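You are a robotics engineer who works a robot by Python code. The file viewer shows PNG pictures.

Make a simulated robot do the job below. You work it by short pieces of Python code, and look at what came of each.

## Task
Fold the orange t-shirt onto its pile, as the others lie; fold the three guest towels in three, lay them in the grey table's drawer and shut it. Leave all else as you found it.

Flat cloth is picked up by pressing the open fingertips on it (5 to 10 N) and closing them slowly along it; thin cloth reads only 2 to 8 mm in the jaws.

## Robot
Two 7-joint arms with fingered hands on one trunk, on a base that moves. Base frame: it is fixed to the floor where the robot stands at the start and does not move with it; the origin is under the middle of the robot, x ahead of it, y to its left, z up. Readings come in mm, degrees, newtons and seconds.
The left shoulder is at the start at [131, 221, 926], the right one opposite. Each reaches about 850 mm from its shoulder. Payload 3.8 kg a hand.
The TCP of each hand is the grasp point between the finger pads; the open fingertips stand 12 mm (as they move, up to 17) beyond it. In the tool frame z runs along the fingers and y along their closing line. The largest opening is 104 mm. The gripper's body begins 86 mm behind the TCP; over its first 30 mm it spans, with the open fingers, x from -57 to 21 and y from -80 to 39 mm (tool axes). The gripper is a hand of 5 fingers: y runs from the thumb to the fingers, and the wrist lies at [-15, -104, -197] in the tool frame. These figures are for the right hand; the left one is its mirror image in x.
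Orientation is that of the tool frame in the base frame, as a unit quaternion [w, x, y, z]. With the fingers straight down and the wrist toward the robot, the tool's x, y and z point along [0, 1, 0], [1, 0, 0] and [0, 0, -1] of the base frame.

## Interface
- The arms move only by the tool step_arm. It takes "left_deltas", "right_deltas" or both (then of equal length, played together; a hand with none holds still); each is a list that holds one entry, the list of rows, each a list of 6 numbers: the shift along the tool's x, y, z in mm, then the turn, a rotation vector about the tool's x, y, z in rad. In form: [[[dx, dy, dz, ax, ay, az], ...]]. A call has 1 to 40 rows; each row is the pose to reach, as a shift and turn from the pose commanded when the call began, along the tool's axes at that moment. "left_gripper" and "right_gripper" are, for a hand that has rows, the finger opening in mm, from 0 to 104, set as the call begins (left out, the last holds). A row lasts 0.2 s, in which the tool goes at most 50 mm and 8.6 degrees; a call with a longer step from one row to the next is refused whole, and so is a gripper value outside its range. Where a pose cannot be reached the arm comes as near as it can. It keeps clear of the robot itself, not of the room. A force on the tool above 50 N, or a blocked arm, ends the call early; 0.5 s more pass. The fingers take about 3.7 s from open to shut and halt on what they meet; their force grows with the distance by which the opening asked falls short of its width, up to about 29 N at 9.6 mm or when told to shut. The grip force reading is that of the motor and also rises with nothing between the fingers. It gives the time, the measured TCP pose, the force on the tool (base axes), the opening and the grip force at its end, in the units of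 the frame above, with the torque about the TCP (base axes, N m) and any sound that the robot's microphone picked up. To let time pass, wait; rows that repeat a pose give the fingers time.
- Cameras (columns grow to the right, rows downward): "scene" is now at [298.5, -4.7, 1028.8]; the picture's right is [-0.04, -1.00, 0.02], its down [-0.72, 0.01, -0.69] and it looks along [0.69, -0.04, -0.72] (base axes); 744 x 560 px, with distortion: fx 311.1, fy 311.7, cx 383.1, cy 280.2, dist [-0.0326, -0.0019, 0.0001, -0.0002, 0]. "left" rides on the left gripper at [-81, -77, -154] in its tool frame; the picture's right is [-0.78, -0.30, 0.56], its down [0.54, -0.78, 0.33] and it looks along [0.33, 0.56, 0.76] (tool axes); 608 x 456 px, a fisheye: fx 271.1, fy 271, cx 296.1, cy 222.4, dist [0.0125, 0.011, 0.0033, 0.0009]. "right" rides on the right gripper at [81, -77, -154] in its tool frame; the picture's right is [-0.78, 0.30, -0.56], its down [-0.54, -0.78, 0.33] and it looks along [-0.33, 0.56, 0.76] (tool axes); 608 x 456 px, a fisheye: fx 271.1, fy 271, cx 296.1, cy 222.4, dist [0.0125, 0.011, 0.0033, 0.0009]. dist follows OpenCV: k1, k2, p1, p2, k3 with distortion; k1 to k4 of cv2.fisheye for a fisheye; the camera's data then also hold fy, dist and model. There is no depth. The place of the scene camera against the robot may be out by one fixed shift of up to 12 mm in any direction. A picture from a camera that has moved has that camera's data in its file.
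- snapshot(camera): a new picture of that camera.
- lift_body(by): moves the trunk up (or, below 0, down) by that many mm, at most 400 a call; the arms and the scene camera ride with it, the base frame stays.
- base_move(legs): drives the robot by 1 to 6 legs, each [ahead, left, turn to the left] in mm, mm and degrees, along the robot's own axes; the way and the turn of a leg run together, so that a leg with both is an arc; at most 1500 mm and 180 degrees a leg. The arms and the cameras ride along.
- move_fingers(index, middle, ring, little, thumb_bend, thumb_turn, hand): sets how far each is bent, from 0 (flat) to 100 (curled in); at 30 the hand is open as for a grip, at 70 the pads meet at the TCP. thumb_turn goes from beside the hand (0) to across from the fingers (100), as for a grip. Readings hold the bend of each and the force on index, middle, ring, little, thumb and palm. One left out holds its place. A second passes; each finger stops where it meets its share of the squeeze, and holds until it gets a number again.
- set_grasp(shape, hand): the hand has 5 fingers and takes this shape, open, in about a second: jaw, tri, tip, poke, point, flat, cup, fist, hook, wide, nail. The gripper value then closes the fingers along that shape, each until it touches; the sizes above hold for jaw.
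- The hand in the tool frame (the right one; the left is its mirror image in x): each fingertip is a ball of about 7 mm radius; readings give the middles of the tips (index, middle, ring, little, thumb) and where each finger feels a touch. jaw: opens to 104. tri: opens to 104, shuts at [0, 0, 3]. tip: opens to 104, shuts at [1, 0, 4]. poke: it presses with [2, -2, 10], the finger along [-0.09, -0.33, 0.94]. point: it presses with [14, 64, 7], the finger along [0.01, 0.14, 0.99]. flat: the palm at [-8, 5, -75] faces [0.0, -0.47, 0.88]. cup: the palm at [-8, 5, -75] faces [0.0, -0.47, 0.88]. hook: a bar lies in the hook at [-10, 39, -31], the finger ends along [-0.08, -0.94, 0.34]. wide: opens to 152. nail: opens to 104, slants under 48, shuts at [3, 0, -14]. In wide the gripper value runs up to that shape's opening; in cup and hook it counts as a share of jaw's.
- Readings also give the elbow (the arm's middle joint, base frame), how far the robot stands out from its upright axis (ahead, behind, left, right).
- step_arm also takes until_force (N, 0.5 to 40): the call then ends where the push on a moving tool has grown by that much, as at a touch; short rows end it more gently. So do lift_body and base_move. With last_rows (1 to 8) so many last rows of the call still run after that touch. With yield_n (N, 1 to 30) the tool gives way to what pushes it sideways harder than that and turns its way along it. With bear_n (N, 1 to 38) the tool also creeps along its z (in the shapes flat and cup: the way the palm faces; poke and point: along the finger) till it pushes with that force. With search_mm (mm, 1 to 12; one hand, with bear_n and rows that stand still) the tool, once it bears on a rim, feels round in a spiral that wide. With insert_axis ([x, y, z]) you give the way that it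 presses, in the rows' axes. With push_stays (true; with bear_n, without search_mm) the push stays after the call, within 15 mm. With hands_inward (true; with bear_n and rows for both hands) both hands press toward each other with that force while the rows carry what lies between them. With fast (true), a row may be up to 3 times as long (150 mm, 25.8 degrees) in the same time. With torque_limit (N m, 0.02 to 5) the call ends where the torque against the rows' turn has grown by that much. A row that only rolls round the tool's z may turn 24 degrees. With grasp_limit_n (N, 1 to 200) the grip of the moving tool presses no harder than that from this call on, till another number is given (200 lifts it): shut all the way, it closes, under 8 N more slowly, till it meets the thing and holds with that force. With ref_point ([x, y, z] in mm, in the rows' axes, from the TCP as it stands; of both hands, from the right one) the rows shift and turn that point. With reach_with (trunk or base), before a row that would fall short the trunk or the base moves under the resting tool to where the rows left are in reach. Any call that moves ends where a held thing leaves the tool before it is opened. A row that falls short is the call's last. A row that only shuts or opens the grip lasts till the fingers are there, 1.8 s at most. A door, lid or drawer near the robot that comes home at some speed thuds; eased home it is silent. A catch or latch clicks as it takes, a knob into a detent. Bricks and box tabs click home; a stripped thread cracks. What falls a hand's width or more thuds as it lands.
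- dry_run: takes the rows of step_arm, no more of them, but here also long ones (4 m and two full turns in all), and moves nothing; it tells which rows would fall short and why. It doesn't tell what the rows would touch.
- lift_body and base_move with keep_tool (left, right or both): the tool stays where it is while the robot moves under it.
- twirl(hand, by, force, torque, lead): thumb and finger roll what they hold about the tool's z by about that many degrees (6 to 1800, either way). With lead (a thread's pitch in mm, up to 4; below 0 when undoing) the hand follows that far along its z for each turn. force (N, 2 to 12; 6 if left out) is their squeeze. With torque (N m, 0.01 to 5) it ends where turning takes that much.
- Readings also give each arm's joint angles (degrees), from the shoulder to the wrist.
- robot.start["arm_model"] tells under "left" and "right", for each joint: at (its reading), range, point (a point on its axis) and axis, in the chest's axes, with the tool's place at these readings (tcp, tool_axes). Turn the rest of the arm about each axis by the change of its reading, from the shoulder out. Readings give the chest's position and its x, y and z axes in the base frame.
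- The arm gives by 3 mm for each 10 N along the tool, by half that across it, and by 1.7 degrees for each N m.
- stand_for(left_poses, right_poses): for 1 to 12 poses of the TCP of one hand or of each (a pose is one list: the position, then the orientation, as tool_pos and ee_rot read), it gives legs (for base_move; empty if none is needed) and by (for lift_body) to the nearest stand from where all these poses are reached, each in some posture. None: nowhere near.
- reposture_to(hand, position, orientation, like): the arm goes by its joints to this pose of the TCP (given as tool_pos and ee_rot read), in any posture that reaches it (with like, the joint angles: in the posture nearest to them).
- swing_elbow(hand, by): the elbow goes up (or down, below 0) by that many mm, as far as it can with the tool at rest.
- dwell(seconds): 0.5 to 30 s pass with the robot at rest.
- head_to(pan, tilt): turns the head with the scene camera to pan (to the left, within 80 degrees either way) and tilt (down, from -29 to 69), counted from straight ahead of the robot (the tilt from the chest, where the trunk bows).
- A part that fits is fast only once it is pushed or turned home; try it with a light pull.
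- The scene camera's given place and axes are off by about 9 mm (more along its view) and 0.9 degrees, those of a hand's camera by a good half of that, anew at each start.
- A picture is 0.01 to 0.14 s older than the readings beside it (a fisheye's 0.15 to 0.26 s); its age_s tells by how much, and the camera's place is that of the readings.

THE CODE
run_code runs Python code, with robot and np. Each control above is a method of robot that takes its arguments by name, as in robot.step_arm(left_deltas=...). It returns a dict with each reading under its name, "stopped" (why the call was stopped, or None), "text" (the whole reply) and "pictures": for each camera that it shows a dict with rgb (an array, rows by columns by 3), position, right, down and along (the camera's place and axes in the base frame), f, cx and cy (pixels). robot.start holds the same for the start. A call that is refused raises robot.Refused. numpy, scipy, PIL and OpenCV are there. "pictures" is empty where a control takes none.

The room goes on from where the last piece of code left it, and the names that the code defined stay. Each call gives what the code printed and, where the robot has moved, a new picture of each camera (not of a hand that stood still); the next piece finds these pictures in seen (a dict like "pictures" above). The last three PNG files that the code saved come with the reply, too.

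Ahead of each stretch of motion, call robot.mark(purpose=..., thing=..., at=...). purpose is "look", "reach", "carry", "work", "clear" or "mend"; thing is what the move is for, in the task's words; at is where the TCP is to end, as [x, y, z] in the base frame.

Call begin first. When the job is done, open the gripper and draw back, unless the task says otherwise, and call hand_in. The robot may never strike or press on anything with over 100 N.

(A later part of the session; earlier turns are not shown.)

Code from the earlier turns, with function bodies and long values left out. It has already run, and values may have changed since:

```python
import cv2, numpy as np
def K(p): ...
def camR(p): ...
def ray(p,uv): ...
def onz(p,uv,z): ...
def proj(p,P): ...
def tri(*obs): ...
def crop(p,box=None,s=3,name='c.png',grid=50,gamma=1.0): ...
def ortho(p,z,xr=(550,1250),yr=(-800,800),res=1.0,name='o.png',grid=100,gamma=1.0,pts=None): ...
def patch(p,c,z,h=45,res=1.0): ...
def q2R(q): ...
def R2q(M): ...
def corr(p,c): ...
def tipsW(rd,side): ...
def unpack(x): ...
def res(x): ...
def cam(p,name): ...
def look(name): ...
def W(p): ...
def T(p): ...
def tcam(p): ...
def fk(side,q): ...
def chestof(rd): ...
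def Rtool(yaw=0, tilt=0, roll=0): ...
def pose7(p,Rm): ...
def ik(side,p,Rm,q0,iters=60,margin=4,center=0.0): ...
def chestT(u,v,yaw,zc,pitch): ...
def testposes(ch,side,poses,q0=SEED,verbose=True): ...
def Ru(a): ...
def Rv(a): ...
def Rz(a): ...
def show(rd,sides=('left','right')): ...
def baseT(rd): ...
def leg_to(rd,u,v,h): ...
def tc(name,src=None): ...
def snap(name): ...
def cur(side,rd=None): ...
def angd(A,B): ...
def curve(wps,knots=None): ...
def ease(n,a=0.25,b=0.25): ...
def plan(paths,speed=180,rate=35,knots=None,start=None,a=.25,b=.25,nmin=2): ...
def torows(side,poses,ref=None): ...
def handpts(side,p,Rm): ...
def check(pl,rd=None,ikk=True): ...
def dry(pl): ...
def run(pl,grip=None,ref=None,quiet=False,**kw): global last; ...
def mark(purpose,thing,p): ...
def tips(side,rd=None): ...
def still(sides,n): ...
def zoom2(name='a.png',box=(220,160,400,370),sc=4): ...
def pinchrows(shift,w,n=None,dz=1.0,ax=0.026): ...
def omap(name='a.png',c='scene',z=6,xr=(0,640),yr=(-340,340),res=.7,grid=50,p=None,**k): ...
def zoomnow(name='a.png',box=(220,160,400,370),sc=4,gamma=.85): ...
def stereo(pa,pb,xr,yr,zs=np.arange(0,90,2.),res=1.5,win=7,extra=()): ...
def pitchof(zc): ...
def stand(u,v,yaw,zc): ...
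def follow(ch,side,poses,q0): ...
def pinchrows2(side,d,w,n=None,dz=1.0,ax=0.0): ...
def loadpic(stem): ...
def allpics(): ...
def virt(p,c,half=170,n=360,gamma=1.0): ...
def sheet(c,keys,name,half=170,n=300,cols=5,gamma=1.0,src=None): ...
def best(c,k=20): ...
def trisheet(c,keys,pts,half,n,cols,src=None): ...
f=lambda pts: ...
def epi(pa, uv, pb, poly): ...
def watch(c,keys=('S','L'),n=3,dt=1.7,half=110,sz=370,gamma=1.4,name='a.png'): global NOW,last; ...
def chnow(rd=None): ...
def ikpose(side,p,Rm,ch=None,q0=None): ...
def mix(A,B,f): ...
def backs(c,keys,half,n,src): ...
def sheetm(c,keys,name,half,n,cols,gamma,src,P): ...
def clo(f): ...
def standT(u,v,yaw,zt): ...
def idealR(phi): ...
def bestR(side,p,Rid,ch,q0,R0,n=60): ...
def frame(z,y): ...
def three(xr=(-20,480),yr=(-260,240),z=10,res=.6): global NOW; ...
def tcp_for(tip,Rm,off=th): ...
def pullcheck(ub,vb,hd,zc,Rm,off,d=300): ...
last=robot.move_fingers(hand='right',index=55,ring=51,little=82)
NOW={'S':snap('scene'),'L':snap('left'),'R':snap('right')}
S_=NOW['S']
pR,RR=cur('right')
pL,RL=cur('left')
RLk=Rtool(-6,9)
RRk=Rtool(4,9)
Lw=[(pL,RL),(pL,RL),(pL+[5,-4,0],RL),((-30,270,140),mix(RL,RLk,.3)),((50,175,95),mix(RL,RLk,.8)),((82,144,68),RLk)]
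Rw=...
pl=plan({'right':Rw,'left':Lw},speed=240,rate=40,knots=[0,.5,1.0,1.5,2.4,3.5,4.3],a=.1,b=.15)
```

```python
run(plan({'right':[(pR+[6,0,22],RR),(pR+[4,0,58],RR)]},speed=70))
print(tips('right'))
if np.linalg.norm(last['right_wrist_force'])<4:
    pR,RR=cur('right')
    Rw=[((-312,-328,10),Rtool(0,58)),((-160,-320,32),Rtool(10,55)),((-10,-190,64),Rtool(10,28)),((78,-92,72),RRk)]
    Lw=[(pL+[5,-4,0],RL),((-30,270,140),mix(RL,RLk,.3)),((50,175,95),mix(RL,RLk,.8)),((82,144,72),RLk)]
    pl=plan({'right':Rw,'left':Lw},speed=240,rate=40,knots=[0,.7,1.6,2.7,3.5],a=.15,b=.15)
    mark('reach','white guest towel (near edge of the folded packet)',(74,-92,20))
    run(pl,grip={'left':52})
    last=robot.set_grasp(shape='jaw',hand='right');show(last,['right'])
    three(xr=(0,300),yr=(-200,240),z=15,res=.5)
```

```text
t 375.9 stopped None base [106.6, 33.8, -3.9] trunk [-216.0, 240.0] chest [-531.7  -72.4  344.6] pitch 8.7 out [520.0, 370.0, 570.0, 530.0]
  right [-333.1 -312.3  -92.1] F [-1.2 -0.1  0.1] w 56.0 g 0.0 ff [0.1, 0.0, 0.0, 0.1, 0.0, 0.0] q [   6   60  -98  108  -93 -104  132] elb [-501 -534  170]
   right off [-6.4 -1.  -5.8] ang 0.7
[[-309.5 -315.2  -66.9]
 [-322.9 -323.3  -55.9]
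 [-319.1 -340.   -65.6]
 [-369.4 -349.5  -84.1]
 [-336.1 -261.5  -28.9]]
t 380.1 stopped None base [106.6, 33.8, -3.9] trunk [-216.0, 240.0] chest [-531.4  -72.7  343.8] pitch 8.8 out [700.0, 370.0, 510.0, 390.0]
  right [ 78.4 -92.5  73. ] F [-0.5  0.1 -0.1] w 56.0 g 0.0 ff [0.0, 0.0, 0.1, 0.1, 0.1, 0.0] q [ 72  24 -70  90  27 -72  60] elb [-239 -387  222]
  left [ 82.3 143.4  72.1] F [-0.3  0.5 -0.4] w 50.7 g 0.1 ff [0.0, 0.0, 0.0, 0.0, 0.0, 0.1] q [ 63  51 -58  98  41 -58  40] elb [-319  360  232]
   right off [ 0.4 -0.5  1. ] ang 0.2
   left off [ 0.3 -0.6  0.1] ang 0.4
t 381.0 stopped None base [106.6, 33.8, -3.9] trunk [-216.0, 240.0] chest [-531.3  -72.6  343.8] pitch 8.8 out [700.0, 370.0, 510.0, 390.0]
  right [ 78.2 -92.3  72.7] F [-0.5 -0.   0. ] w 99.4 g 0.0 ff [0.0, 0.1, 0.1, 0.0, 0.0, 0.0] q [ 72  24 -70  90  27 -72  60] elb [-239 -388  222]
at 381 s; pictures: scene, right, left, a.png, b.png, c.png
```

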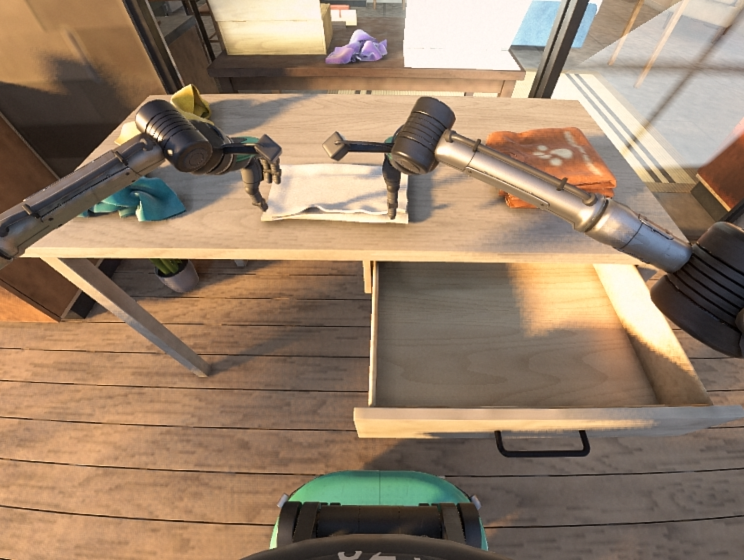

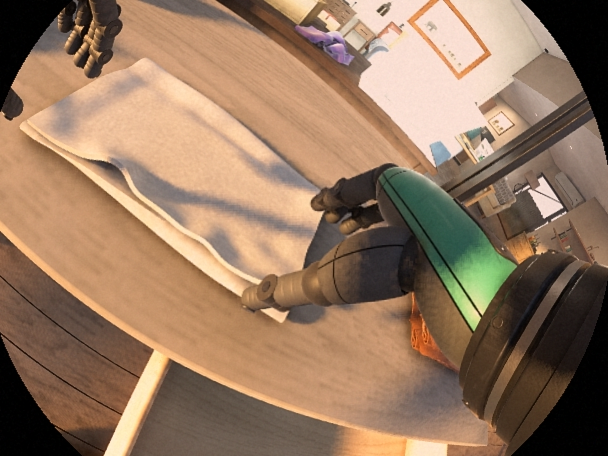

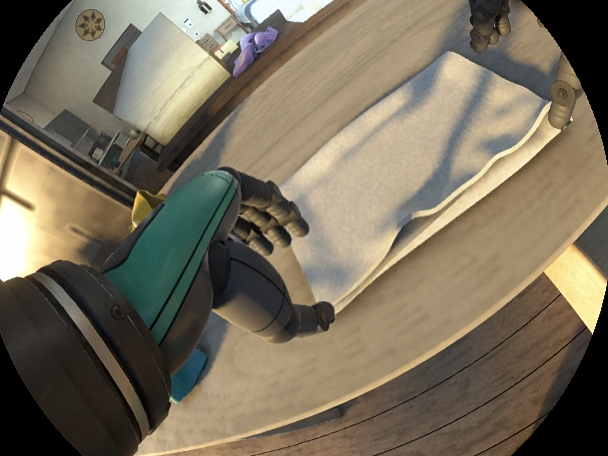

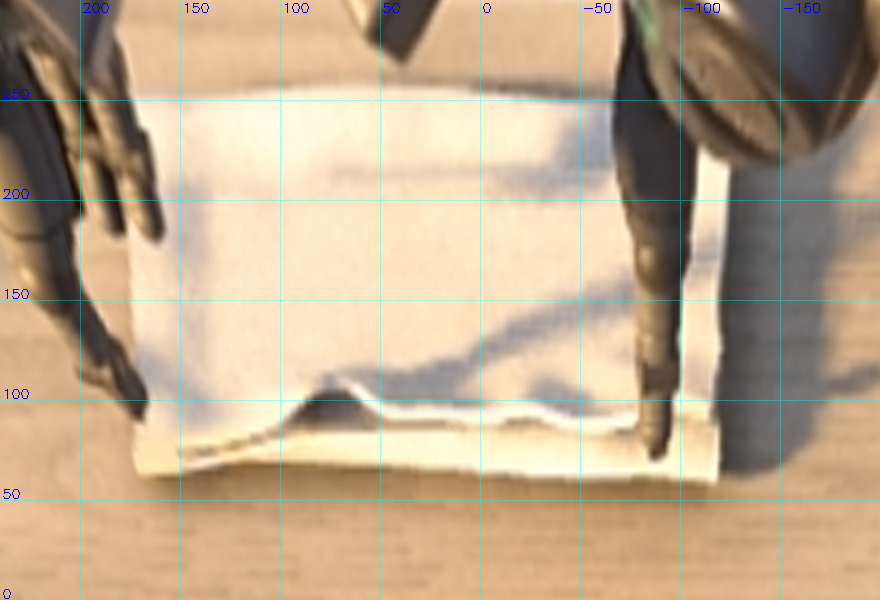

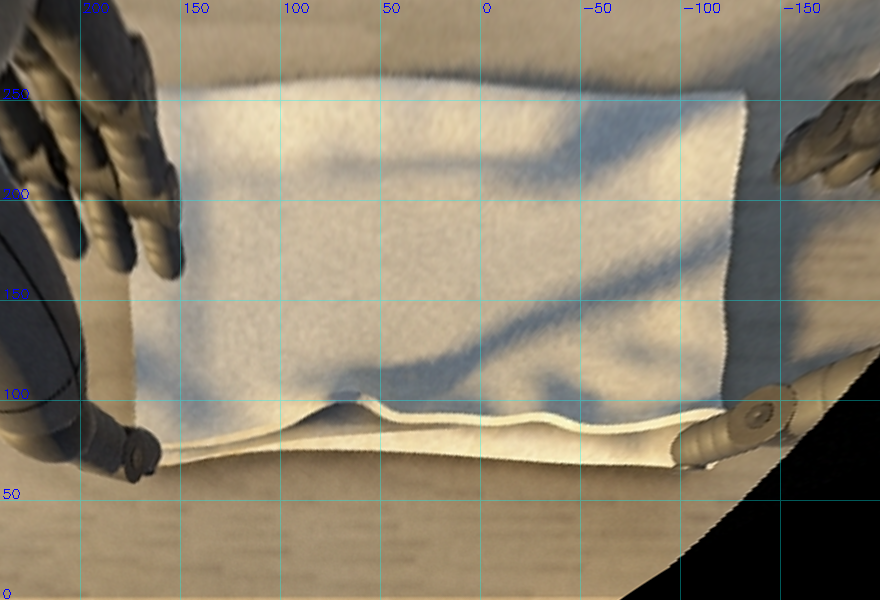

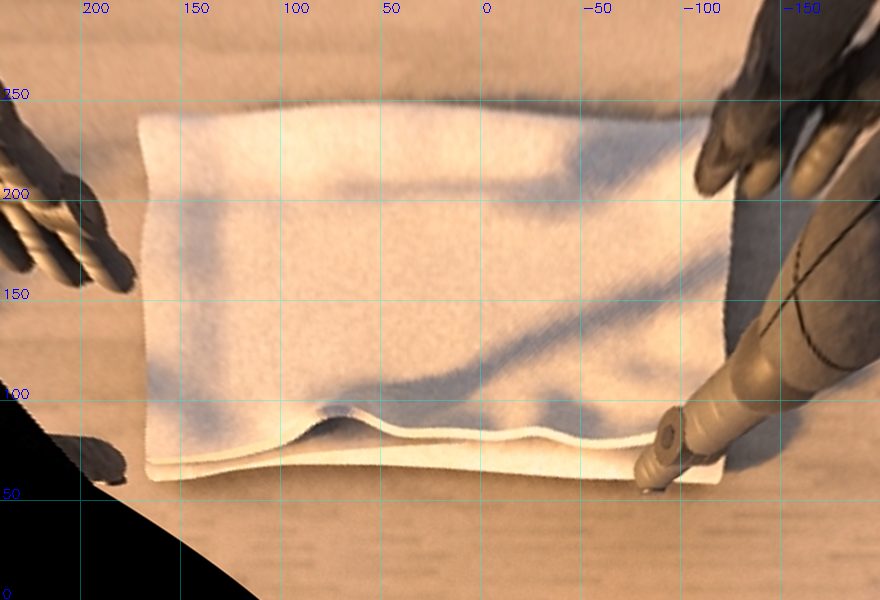

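```python
RLk=Rtool(-3,10);RRk=Rtool(2,10)
run(plan({'left':[((80,143,24),RLk)],'right':[((78,-92,23),RRk)]},speed=100,nmin=9),grip={'right':52},quiet=True)
last=robot.step_arm(**still(['left','right'],5),bear_n=7);show(last,['left','right'])
print(tips('left'),tips('right'))
last=robot.step_arm(left_deltas=[pinchrows2('left',[13,0,0],52,dz=0)],right_deltas=[pinchrows2('right',[13,0,0],52,dz=0)],left_gripper=0,right_gripper=0,bear_n=7);show(last,['left','right'])
print(last['left_fingertips'],last['right_fingertips'])
zoomnow('a.png')
```

```text
t 384.7 stopped None base [106.6, 33.8, -3.9] trunk [-216.0, 240.0] chest [-533.4  -72.8  344.7] pitch 8.6 out [690.0, 370.0, 500.0, 380.0]
  left [ 80.7 143.1  21.9] F [-1.8  0.7  6.6] w 51.7 g 0.1 ff [0.0, 0.0, 0.0, 0.0, 5.5, 0.1] q [ 58  49 -60  96  32 -54  48] elb [-325  354  213]
  right [ 78.8 -91.6  16.9] F [-1.1 -0.7  6.7] w 51.7 g 0.0 ff [0.1, 0.0, 0.1, 0.0, 6.2, 0.1] q [ 68  23 -74  86  20 -67  66] elb [-247 -380  202]
[[113.4 135.2  23.5]
 [114.2 152.7  23.9]
 [115.6 169.5  28.5]
 [115.4 184.2  40.4]
 [ 48.  144.7  13.6]] [[ 112.2  -84.6   18.5]
 [ 112.6 -101.1   18.8]
 [ 113.3 -116.7   22.6]
 [ 112.5 -133.2   34.3]
 [  45.9  -92.9    8.8]]
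t 387.6 stopped None base [106.6, 33.8, -3.9] trunk [-216.0, 240.0] chest [-533.3  -72.8  344.6] pitch 8.6 out [690.0, 370.0, 500.0, 380.0]
  left [ 94.4 143.2  22. ] F [0.2 0.4 7.5] w 0.9 g 29.0 ff [0.0, 0.0, 0.1, 0.0, 0.0, 0.0] q [ 59  47 -60  92  32 -52  47] elb [-317  346  212]
  right [ 92.7 -91.5  17.2] F [0.7 0.7 7.6] w 2.9 g 29.3 ff [0.1, 0.0, 0.0, 0.0, 0.0, 0.0] q [ 68  22 -74  83  20 -65  64] elb [-244 -374  203]
[[-6.8, 6.8, 5.6], [9.8, 8.2, 2.6], [29.0, 3.6, 0.6], [43.4, 2.7, -11.1], [0.1, -11.6, 3.2]] [[6.7, 6.3, 5.1], [-9.5, 9.7, 2.3], [-28.1, 3.4, 0.1], [-43.6, 3.7, -11.8], [0.8, -11.9, 3.2]]
at 388 s; pictures: scene, right, left, a.png
```

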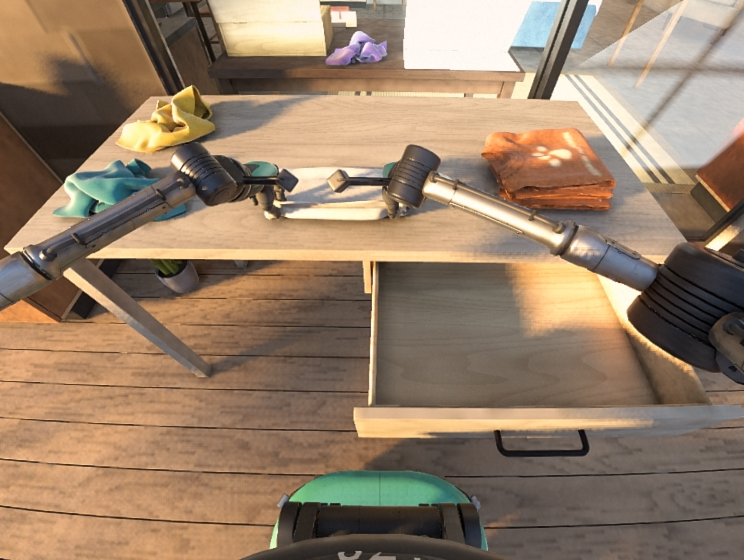

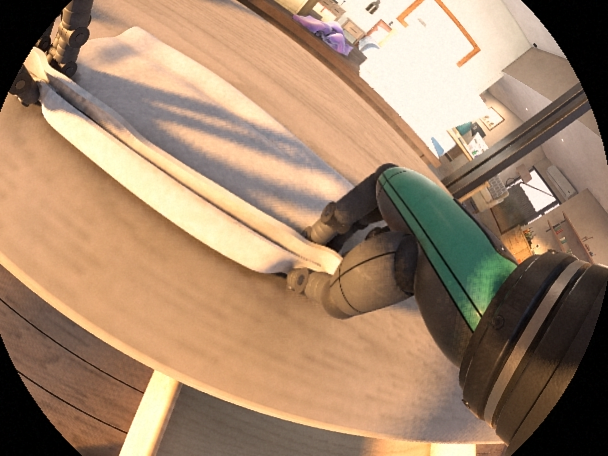

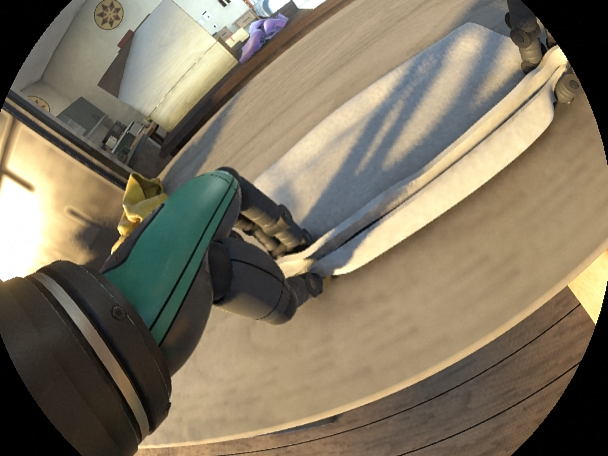

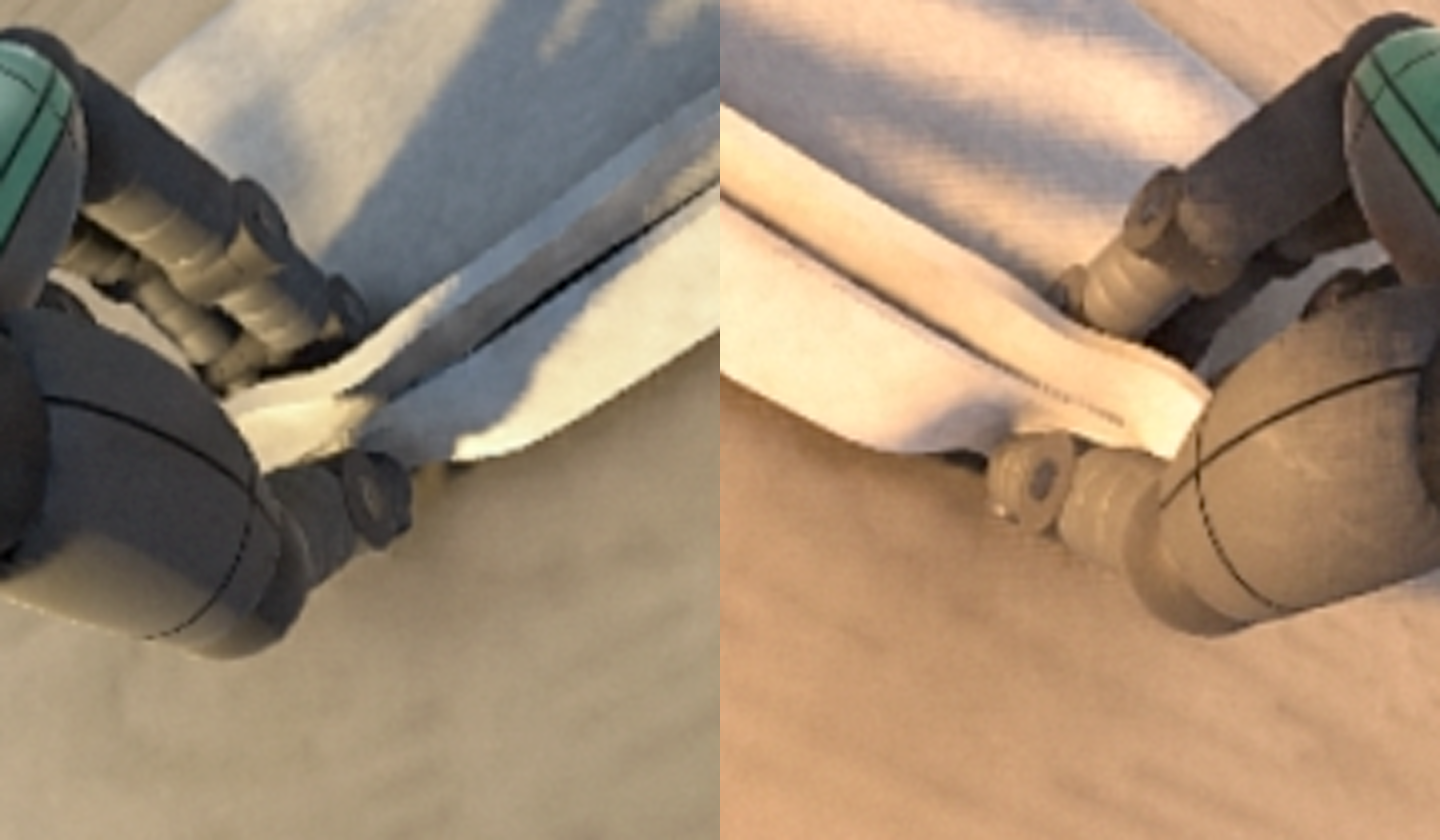

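```python
pL,RL=cur('left');pR,RR=cur('right')
dv=-288;vL=143;vR=-91.5
RLc=Rtool(-6,0);RRc=Rtool(4,0)
def both(ws): return {'left':[((u,vL+d,z+2),RL_) for (u,d,z,RL_,RR_) in ws],'right':[((u,vR+d,z-2),RR_) for (u,d,z,RL_,RR_) in ws]}
ws=[(125,0,100,mix(RL,RLc,.4),mix(RR,RRc,.4)),(120,-10,190,RLc,RRc),(-10,-150,205,RLc,RRc),(-75,dv,175,Rtool(-6,-6),Rtool(4,-6))]
pl=plan(both(ws),speed=170)
check(pl);dry(pl)
RLd=Rtool(-6,-6);RRd=Rtool(4,-6)
ws2=ws+[(-68,dv,90,RLd,RRd),(-42,dv,25,RLd,RRd),(-110,dv,-55,RLd,RRd),(-186,dv,-126,RLd,RRd)]
pl2=plan(both(ws2),speed=240);check(pl2);dry(pl2)
```

```text
left rows 25 body zmin 64 ikerr 0 elbow zmin 214 qend [  83   12  -68  103   47 -103   70]
right rows 25 body zmin 59 ikerr 0 elbow zmin 206 qend [ 64  81 -46 122  73 -75  35]
every row is in reach
left fingertips at the last pose, as now bent (base frame): [[580.0, -81.0, 965.0], [584.0, -63.0, 967.0], [584.0, -46.0, 968.0], [587.0, -31.0, 982.0], [563.0, -71.0, 969.0]]
right fingertips at the last pose, as now bent (base frame): [[567.0, -301.0, 963.0], [571.0, -317.0, 965.0], [564.0, -335.0, 968.0], [565.0, -350.0, 981.0], [549.0, -306.0, 968.0]]
left rows 31 body zmin -81 ikerr 0 elbow zmin 139 qend [ 55  16 -95 102  14 -82  88]
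right rows 31 body zmin -85 ikerr 0 elbow zmin 206 qend [ 29  82 -68 121  18 -38  70]
every row is in reach
left fingertips at the last pose, as now bent (base frame): [[468.0, -72.0, 665.0], [471.0, -54.0, 667.0], [471.0, -37.0, 668.0], [474.0, -22.0, 682.0], [450.0, -62.0, 669.0]]
right fingertips at the last pose, as now bent (base frame): [[453.0, -294.0, 664.0], [457.0, -310.0, 665.0], [450.0, -328.0, 668.0], [451.0, -343.0, 681.0], [435.0, -299.0, 668.0]]
at 388 s; pictures: scene
```

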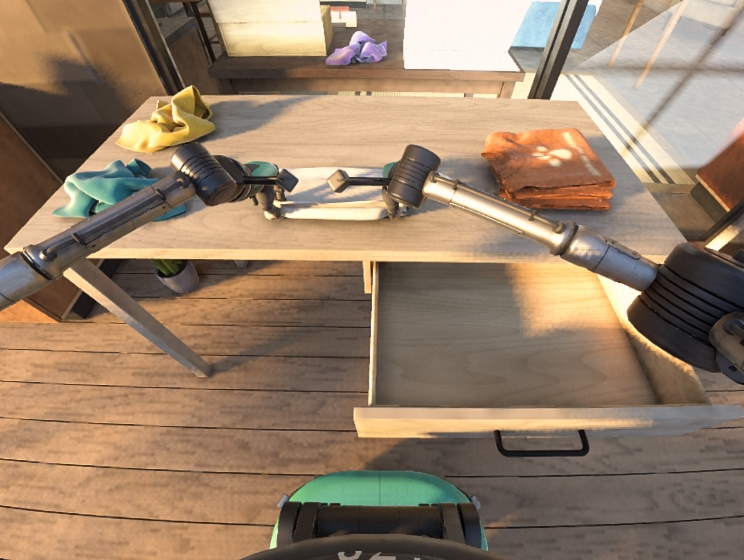

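```python
mark('carry','white guest towel (into the drawer)',(-186,vR+dv,-128))
run(pl)
NOW={'S':snap('scene'),'L':snap('left'),'R':snap('right')}
sheet((-70,-262,95),['S','L','R'],'a.png',half=200,n=600,cols=3,gamma=1.1,src=NOW)
```

```text
t 393.2 stopped None base [106.6, 33.8, -3.9] trunk [-216.0, 240.0] chest [-531.2  -72.9  343.8] pitch 8.8 out [530.0, 370.0, 360.0, 580.0]
  left [ -75.  -146.3  171.6] F [-0.1 -1.4 -0.6] w 0.0 g 29.4 ff [0.0, 0.0, 0.0, 0.0, 0.0, 0.0] q [  84   12  -69  102   48 -102   71] elb [-209  184  274]
  right [ -72.7 -379.7  169.9] F [-0.2  1.9 -0.5] w 0.0 g 28.7 ff [0.0, 0.0, 0.0, 0.0, 0.1, 0.0] q [ 62  80 -44 121  73 -76  35] elb [-423 -579  314]
   left off [ 0.  -1.3 -5.4] ang 0.6
   right off [ 2.3 -0.2 -3.1] ang 0.6
at 394 s; pictures: scene, right, left, a.png
```

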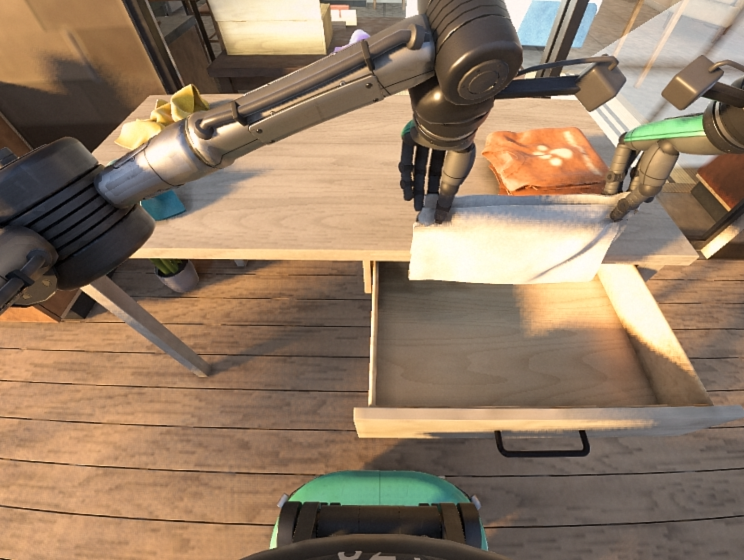

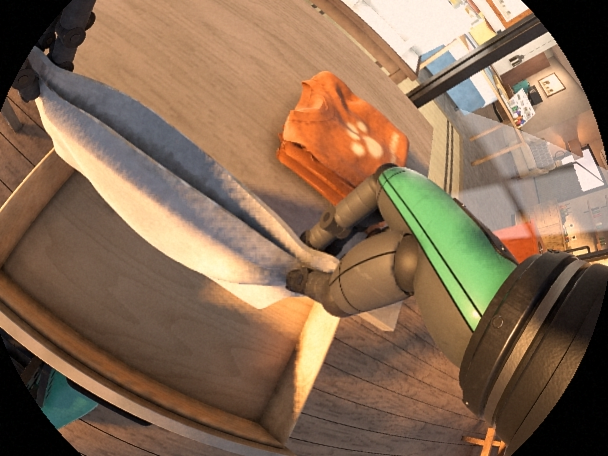

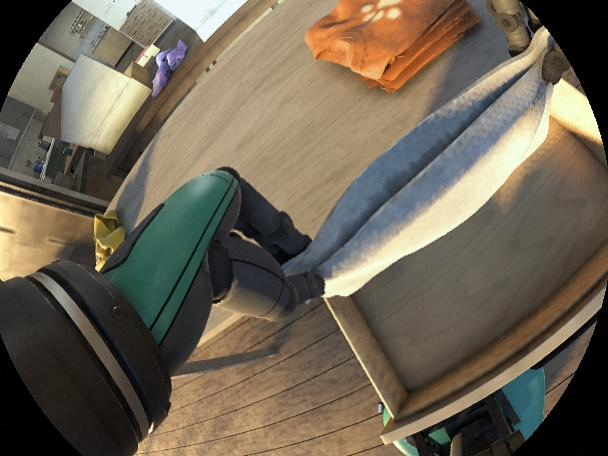

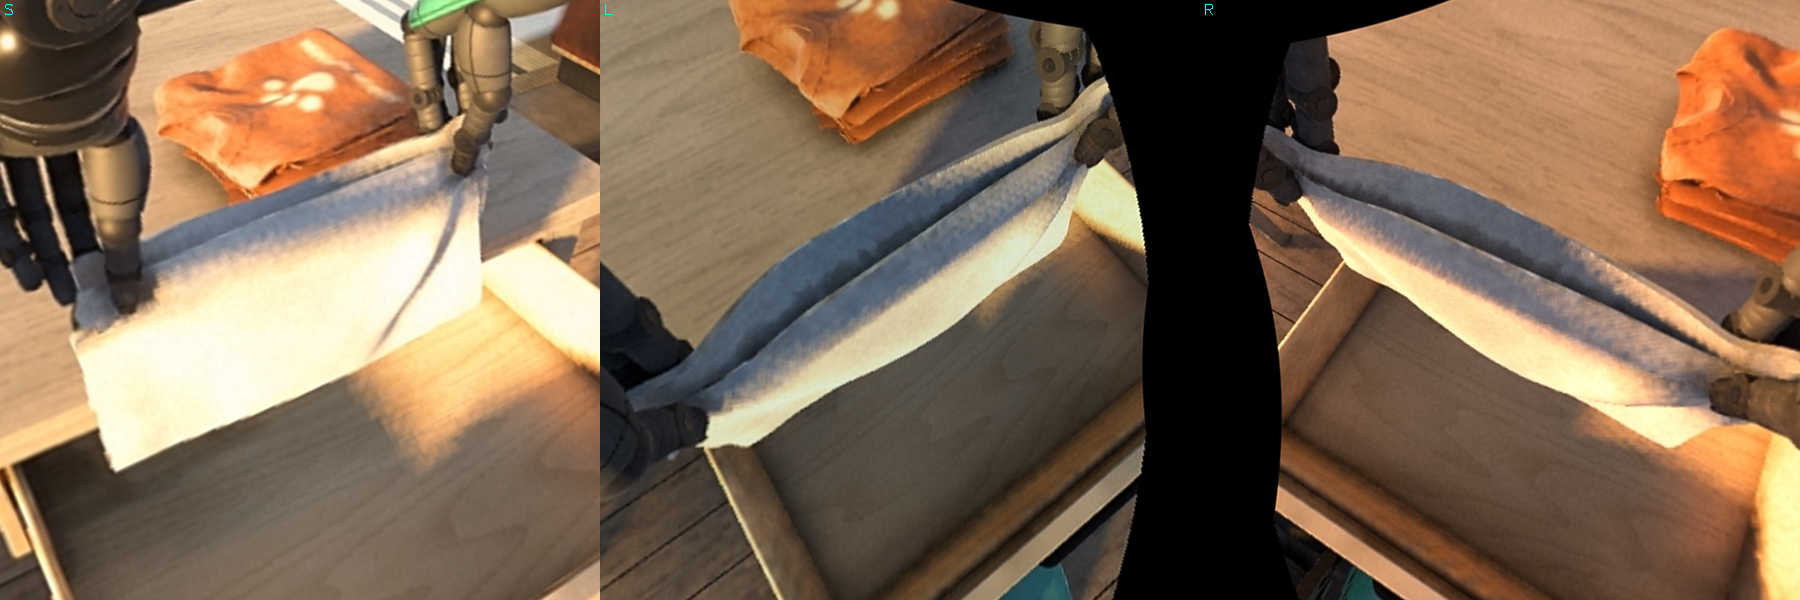

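```python
c=(-70,-262,95)
print('bottom right',trisheet(c,['S','L','R'],[(480,305),(1675,447)],200,600,3,src=NOW))
Lp,Rp_=NOW['L'],NOW['R']
crop(Lp,(310,280,560,456),4,'a.png',gamma=.8);crop(Rp_,(0,140,340,456),3,'b.png',gamma=.8)
```

```text
bottom right (array([ -87.4, -421.1,   27.6]), [2.6, 2.6])
at 394 s; pictures: a.png, b.png
```

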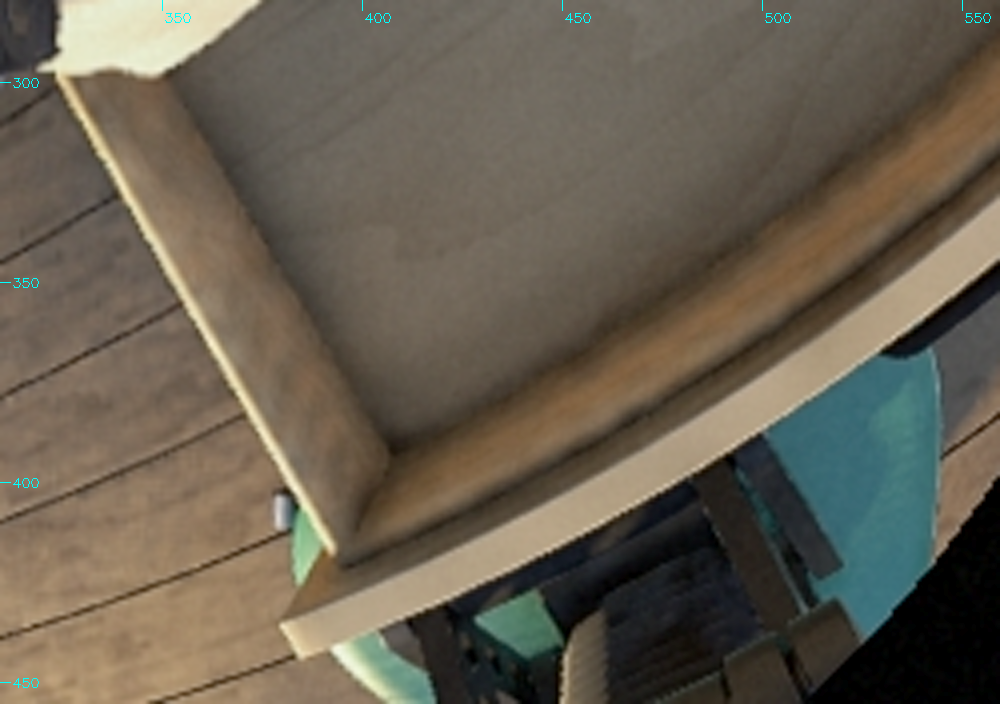

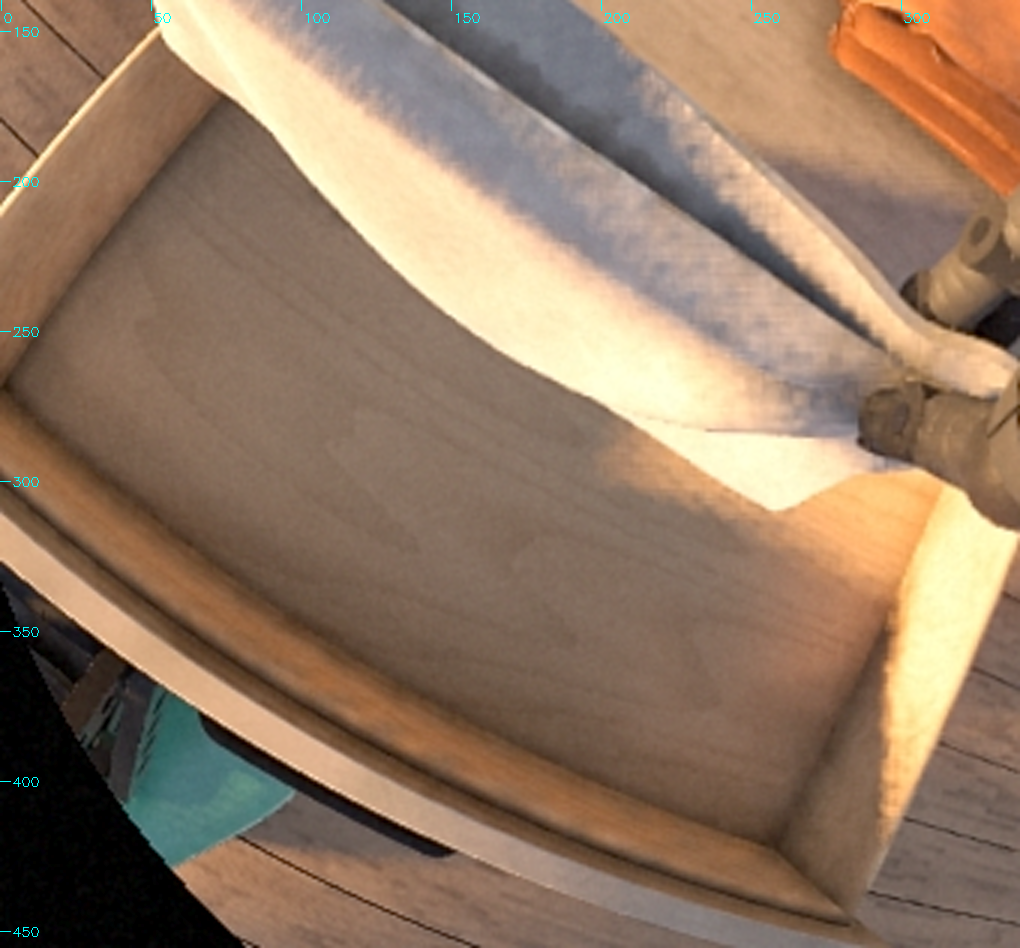

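```python
print('floor front-left',tri((Lp,(407.5,393)),(Rp_,(1,269))))
for z in (-140,-150,-160): print(z,onz(Lp,(407.5,393),z),onz(Rp_,(1,269),z),onz(Rp_,(258,422),z),onz(Lp,(351,298),z))
print('panel inner top',onz(Lp,(380,435),-29),'wall top',onz(Lp,(394,419),-52),onz(Lp,(398,414),-52),onz(Rp_,(283,445),-52))
print('bottom left',tri((Lp,(348,298)),(NOW['S'],(409,279))))
```

```text
floor front-left (array([-269.4,  -52.2, -181.3]), [2.2, 2.2])
-140 [[-257.   -65.3 -140. ]] [[-261.2  -72.3 -140. ]] [[-258.3 -588.6 -140. ]] [[ -53.8  -64.7 -140. ]]
-150 [[-259.5  -62.1 -150. ]] [[-263.7  -67.4 -150. ]] [[-260.8 -594.7 -150. ]] [[ -52.   -61.6 -150. ]]
-160 [[-261.9  -59.  -160. ]] [[-266.3  -62.5 -160. ]] [[-263.3 -600.8 -160. ]] [[ -50.2  -58.4 -160. ]]
panel inner top [[-270.4  -34.9  -29. ]] wall top [[-263.   -55.7  -52. ]] [[-258.3  -64.8  -52. ]] [[-262.9 -597.3  -52. ]]
bottom left (array([ -81.7, -114.2,   23.9]), [1.5, 1.5])
at 394 s; pictures: none, as the robot has not moved
```

```python
vL=143;vR=-90.5
def RR_(t): return (Rtool(-5,t),Rtool(3,t))
ws=[(-66,dv,85,*RR_(6)),(-42,dv,4,*RR_(15)),(-66,dv,-22,*RR_(14)),(-130,dv,-76,*RR_(5)),(-186,dv,-122,*RR_(-5))]
pl=plan(both(ws),speed=120,knots=[0,90,180,235,325,410])
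check(pl);dry(pl)
for sd in pl:
    m=1e9;m2=1e9
    for p,Rm in pl[sd]:
        h=handpts(sd,p,Rm)
        k=h[:,2]<-20
        if k.any(): m=min(m,h[k,0].min())
        k=(h[:,2]<12)
        if k.any(): m2=min(m2,-h[k,0].max())
    print(sd,'nearest to front',m,'gap to table edge',m2)
```

```text
left rows 23 body zmin -76 ikerr 0 elbow zmin 146 qend [ 58  16 -98 104  15 -83  92]
right rows 23 body zmin -80 ikerr 0 elbow zmin 282 qend [ 29  83 -69 122  15 -39  73]
every row is in reach
left fingertips at the last pose, as now bent (base frame): [[469.0, -71.0, 673.0], [472.0, -53.0, 674.0], [472.0, -36.0, 678.0], [475.0, -21.0, 691.0], [452.0, -61.0, 676.0]]
right fingertips at the last pose, as now bent (base frame): [[452.0, -293.0, 670.0], [455.0, -309.0, 672.0], [448.0, -327.0, 674.0], [450.0, -342.0, 687.0], [435.0, -296.0, 673.0]]
left nearest to front -259.75570907851113 gap to table edge 9.731735008217662
right nearest to front -259.2002892120381 gap to table edge 10.061227935800062
at 394 s; pictures: scene
```

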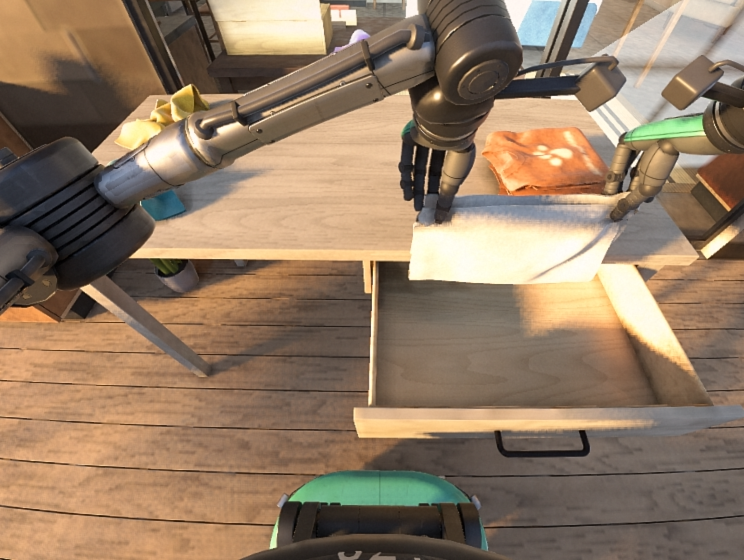

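```python
ws[-1]=(-186,dv,-122,*RR_(-9))
pl=plan(both(ws),speed=120,knots=[0,90,180,235,325,410])
run(pl)
three(xr=(-300,40),yr=(-480,-40),z=-135,res=.5)
```

```text
t 398.9 stopped None base [106.6, 33.8, -3.9] trunk [-216.0, 240.0] chest [-531.7  -72.8  344.4] pitch 8.7 out [420.0, 370.0, 360.0, 580.0]
  left [-184.8 -143.5 -120.3] F [ 0.4 -2.3 -0.1] w 0.0 g 29.0 ff [0.0, 0.1, 0.1, 0.0, 0.1, 0.0] q [ 58  16 -96 102  20 -82  89] elb [-275  202  149]
  right [-186.5 -378.9 -123.7] F [0.1 2.4 0.4] w 0.0 g 29.2 ff [0.1, 0.0, 0.0, 0.0, 0.0, 0.0] q [ 29  82 -66 121  24 -41  66] elb [-456 -579  279]
   left off [ 1.2  1.5 -0.3] ang 0.5
   right off [-0.5 -0.4  0.3] ang 0.3
at 399 s; pictures: scene, right, left, a.png, b.png, c.png
```

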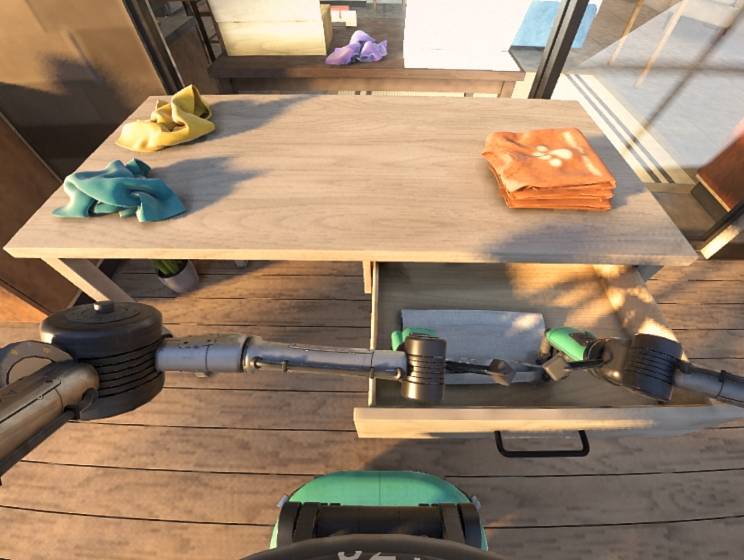

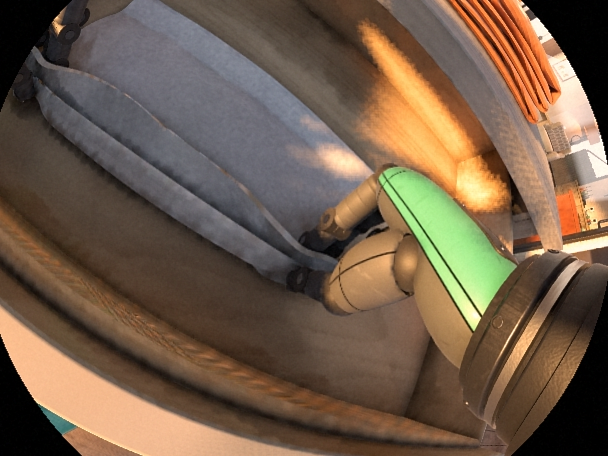

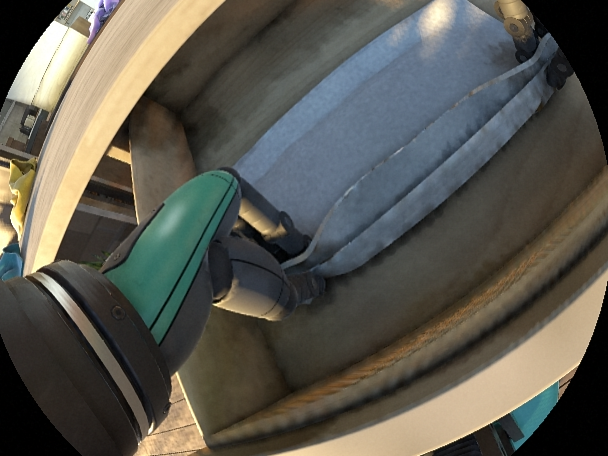

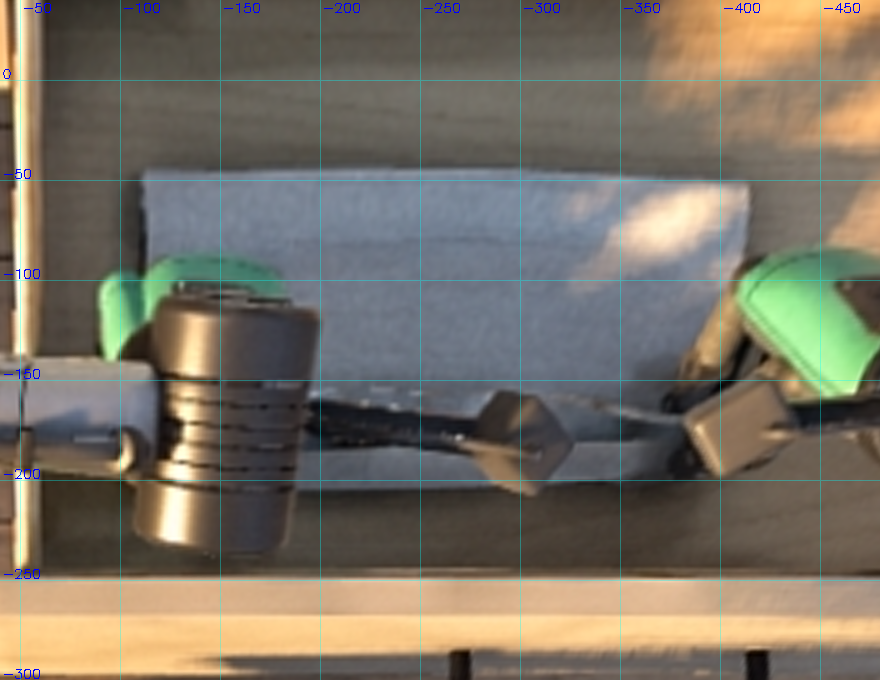

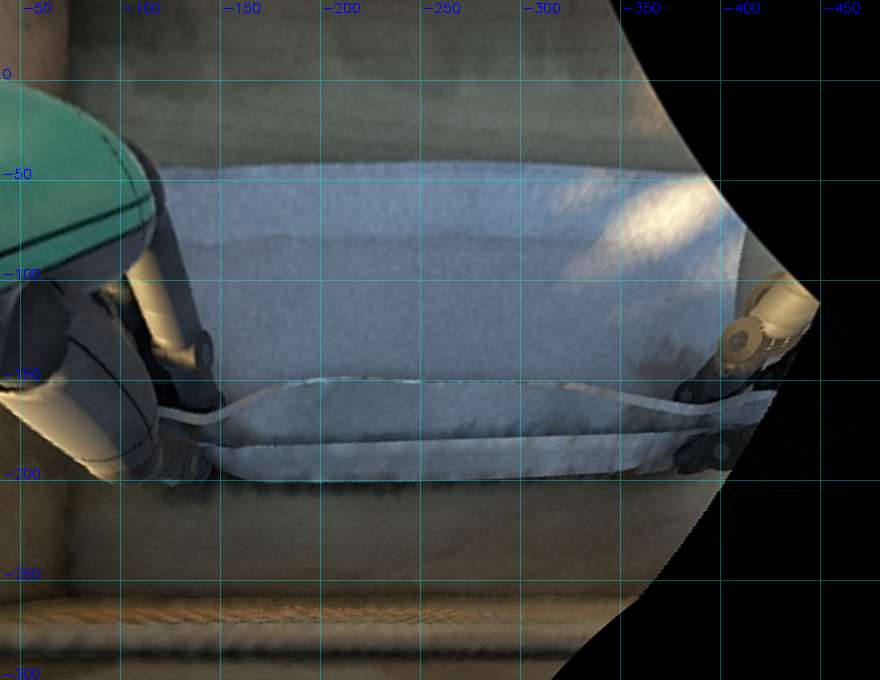

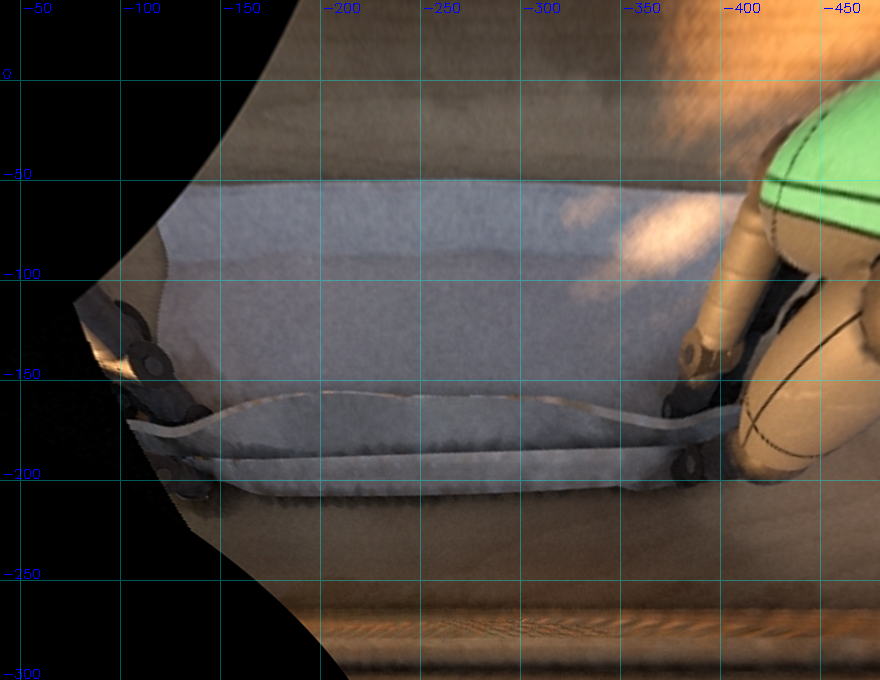

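```python
ws=[(-197,dv,-115,*RR_(-18)),(-228,dv,-98,*RR_(-33)),(-218,dv,-40,*RR_(-28)),(-170,dv,60,*RR_(-10))]
pl=plan(both(ws),speed=130,rate=30,knots=[0,1.1,2.1,2.7,3.6],a=.04,b=.2)
check(pl);dry(pl)
for sd in pl:
    m=1e9
    for p,Rm in pl[sd]:
        h=handpts(sd,p,Rm);k=h[:,2]<-20
        if k.any(): m=min(m,h[k,0].min())
    print(sd,'nearest to front',m)
mark('clear','white guest towel (let go in the drawer)',(-170,vR+dv,58))
run(pl,grip={'left':30,'right':30})
three(xr=(-300,40),yr=(-480,-40),z=-135,res=.5)
```

```text
left rows 19 body zmin -91 ikerr 0 elbow zmin 149 qend [  73   16  -81  116   40 -101   85]
right rows 19 body zmin -95 ikerr 0 elbow zmin 271 qend [ 47  99 -55 137  62 -54  48]
every row is in reach
left fingertips at the last pose, as now bent (base frame): [[484.0, -74.0, 855.0], [487.0, -56.0, 856.0], [487.0, -39.0, 860.0], [492.0, -25.0, 873.0], [468.0, -65.0, 859.0]]
right fingertips at the last pose, as now bent (base frame): [[469.0, -293.0, 851.0], [472.0, -311.0, 853.0], [465.0, -327.0, 856.0], [468.0, -342.0, 869.0], [453.0, -297.0, 856.0]]
left nearest to front -258.57767871450756
right nearest to front -258.5955174697742
t 403.1 stopped None base [106.6, 33.8, -3.9] trunk [-216.0, 240.0] chest [-531.6  -72.9  344.1] pitch 8.7 out [440.0, 370.0, 360.0, 580.0]
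  left [-169.2 -145.5   62.3] F [-0.   0.1 -0.4] w 31.4 g 0.0 ff [0.0, 0.0, 0.0, 0.1, 0.0, 0.0] q [  72   15  -80  116   40 -102   84] elb [-232  197  214]
  right [-169.5 -378.4   58.1] F [-0.2  0.2 -0.1] w 31.0 g 0.0 ff [0.0, 0.0, 0.0, 0.1, 0.0, 0.0] q [ 51  98 -58 137  62 -56  48] elb [-489 -586  360]
   left off [ 0.8 -0.5  0.3] ang 0.7
   right off [0.5 0.1 0.1] ang 0.7
at 403 s; pictures: scene, right, left, a.png, b.png, c.png
```

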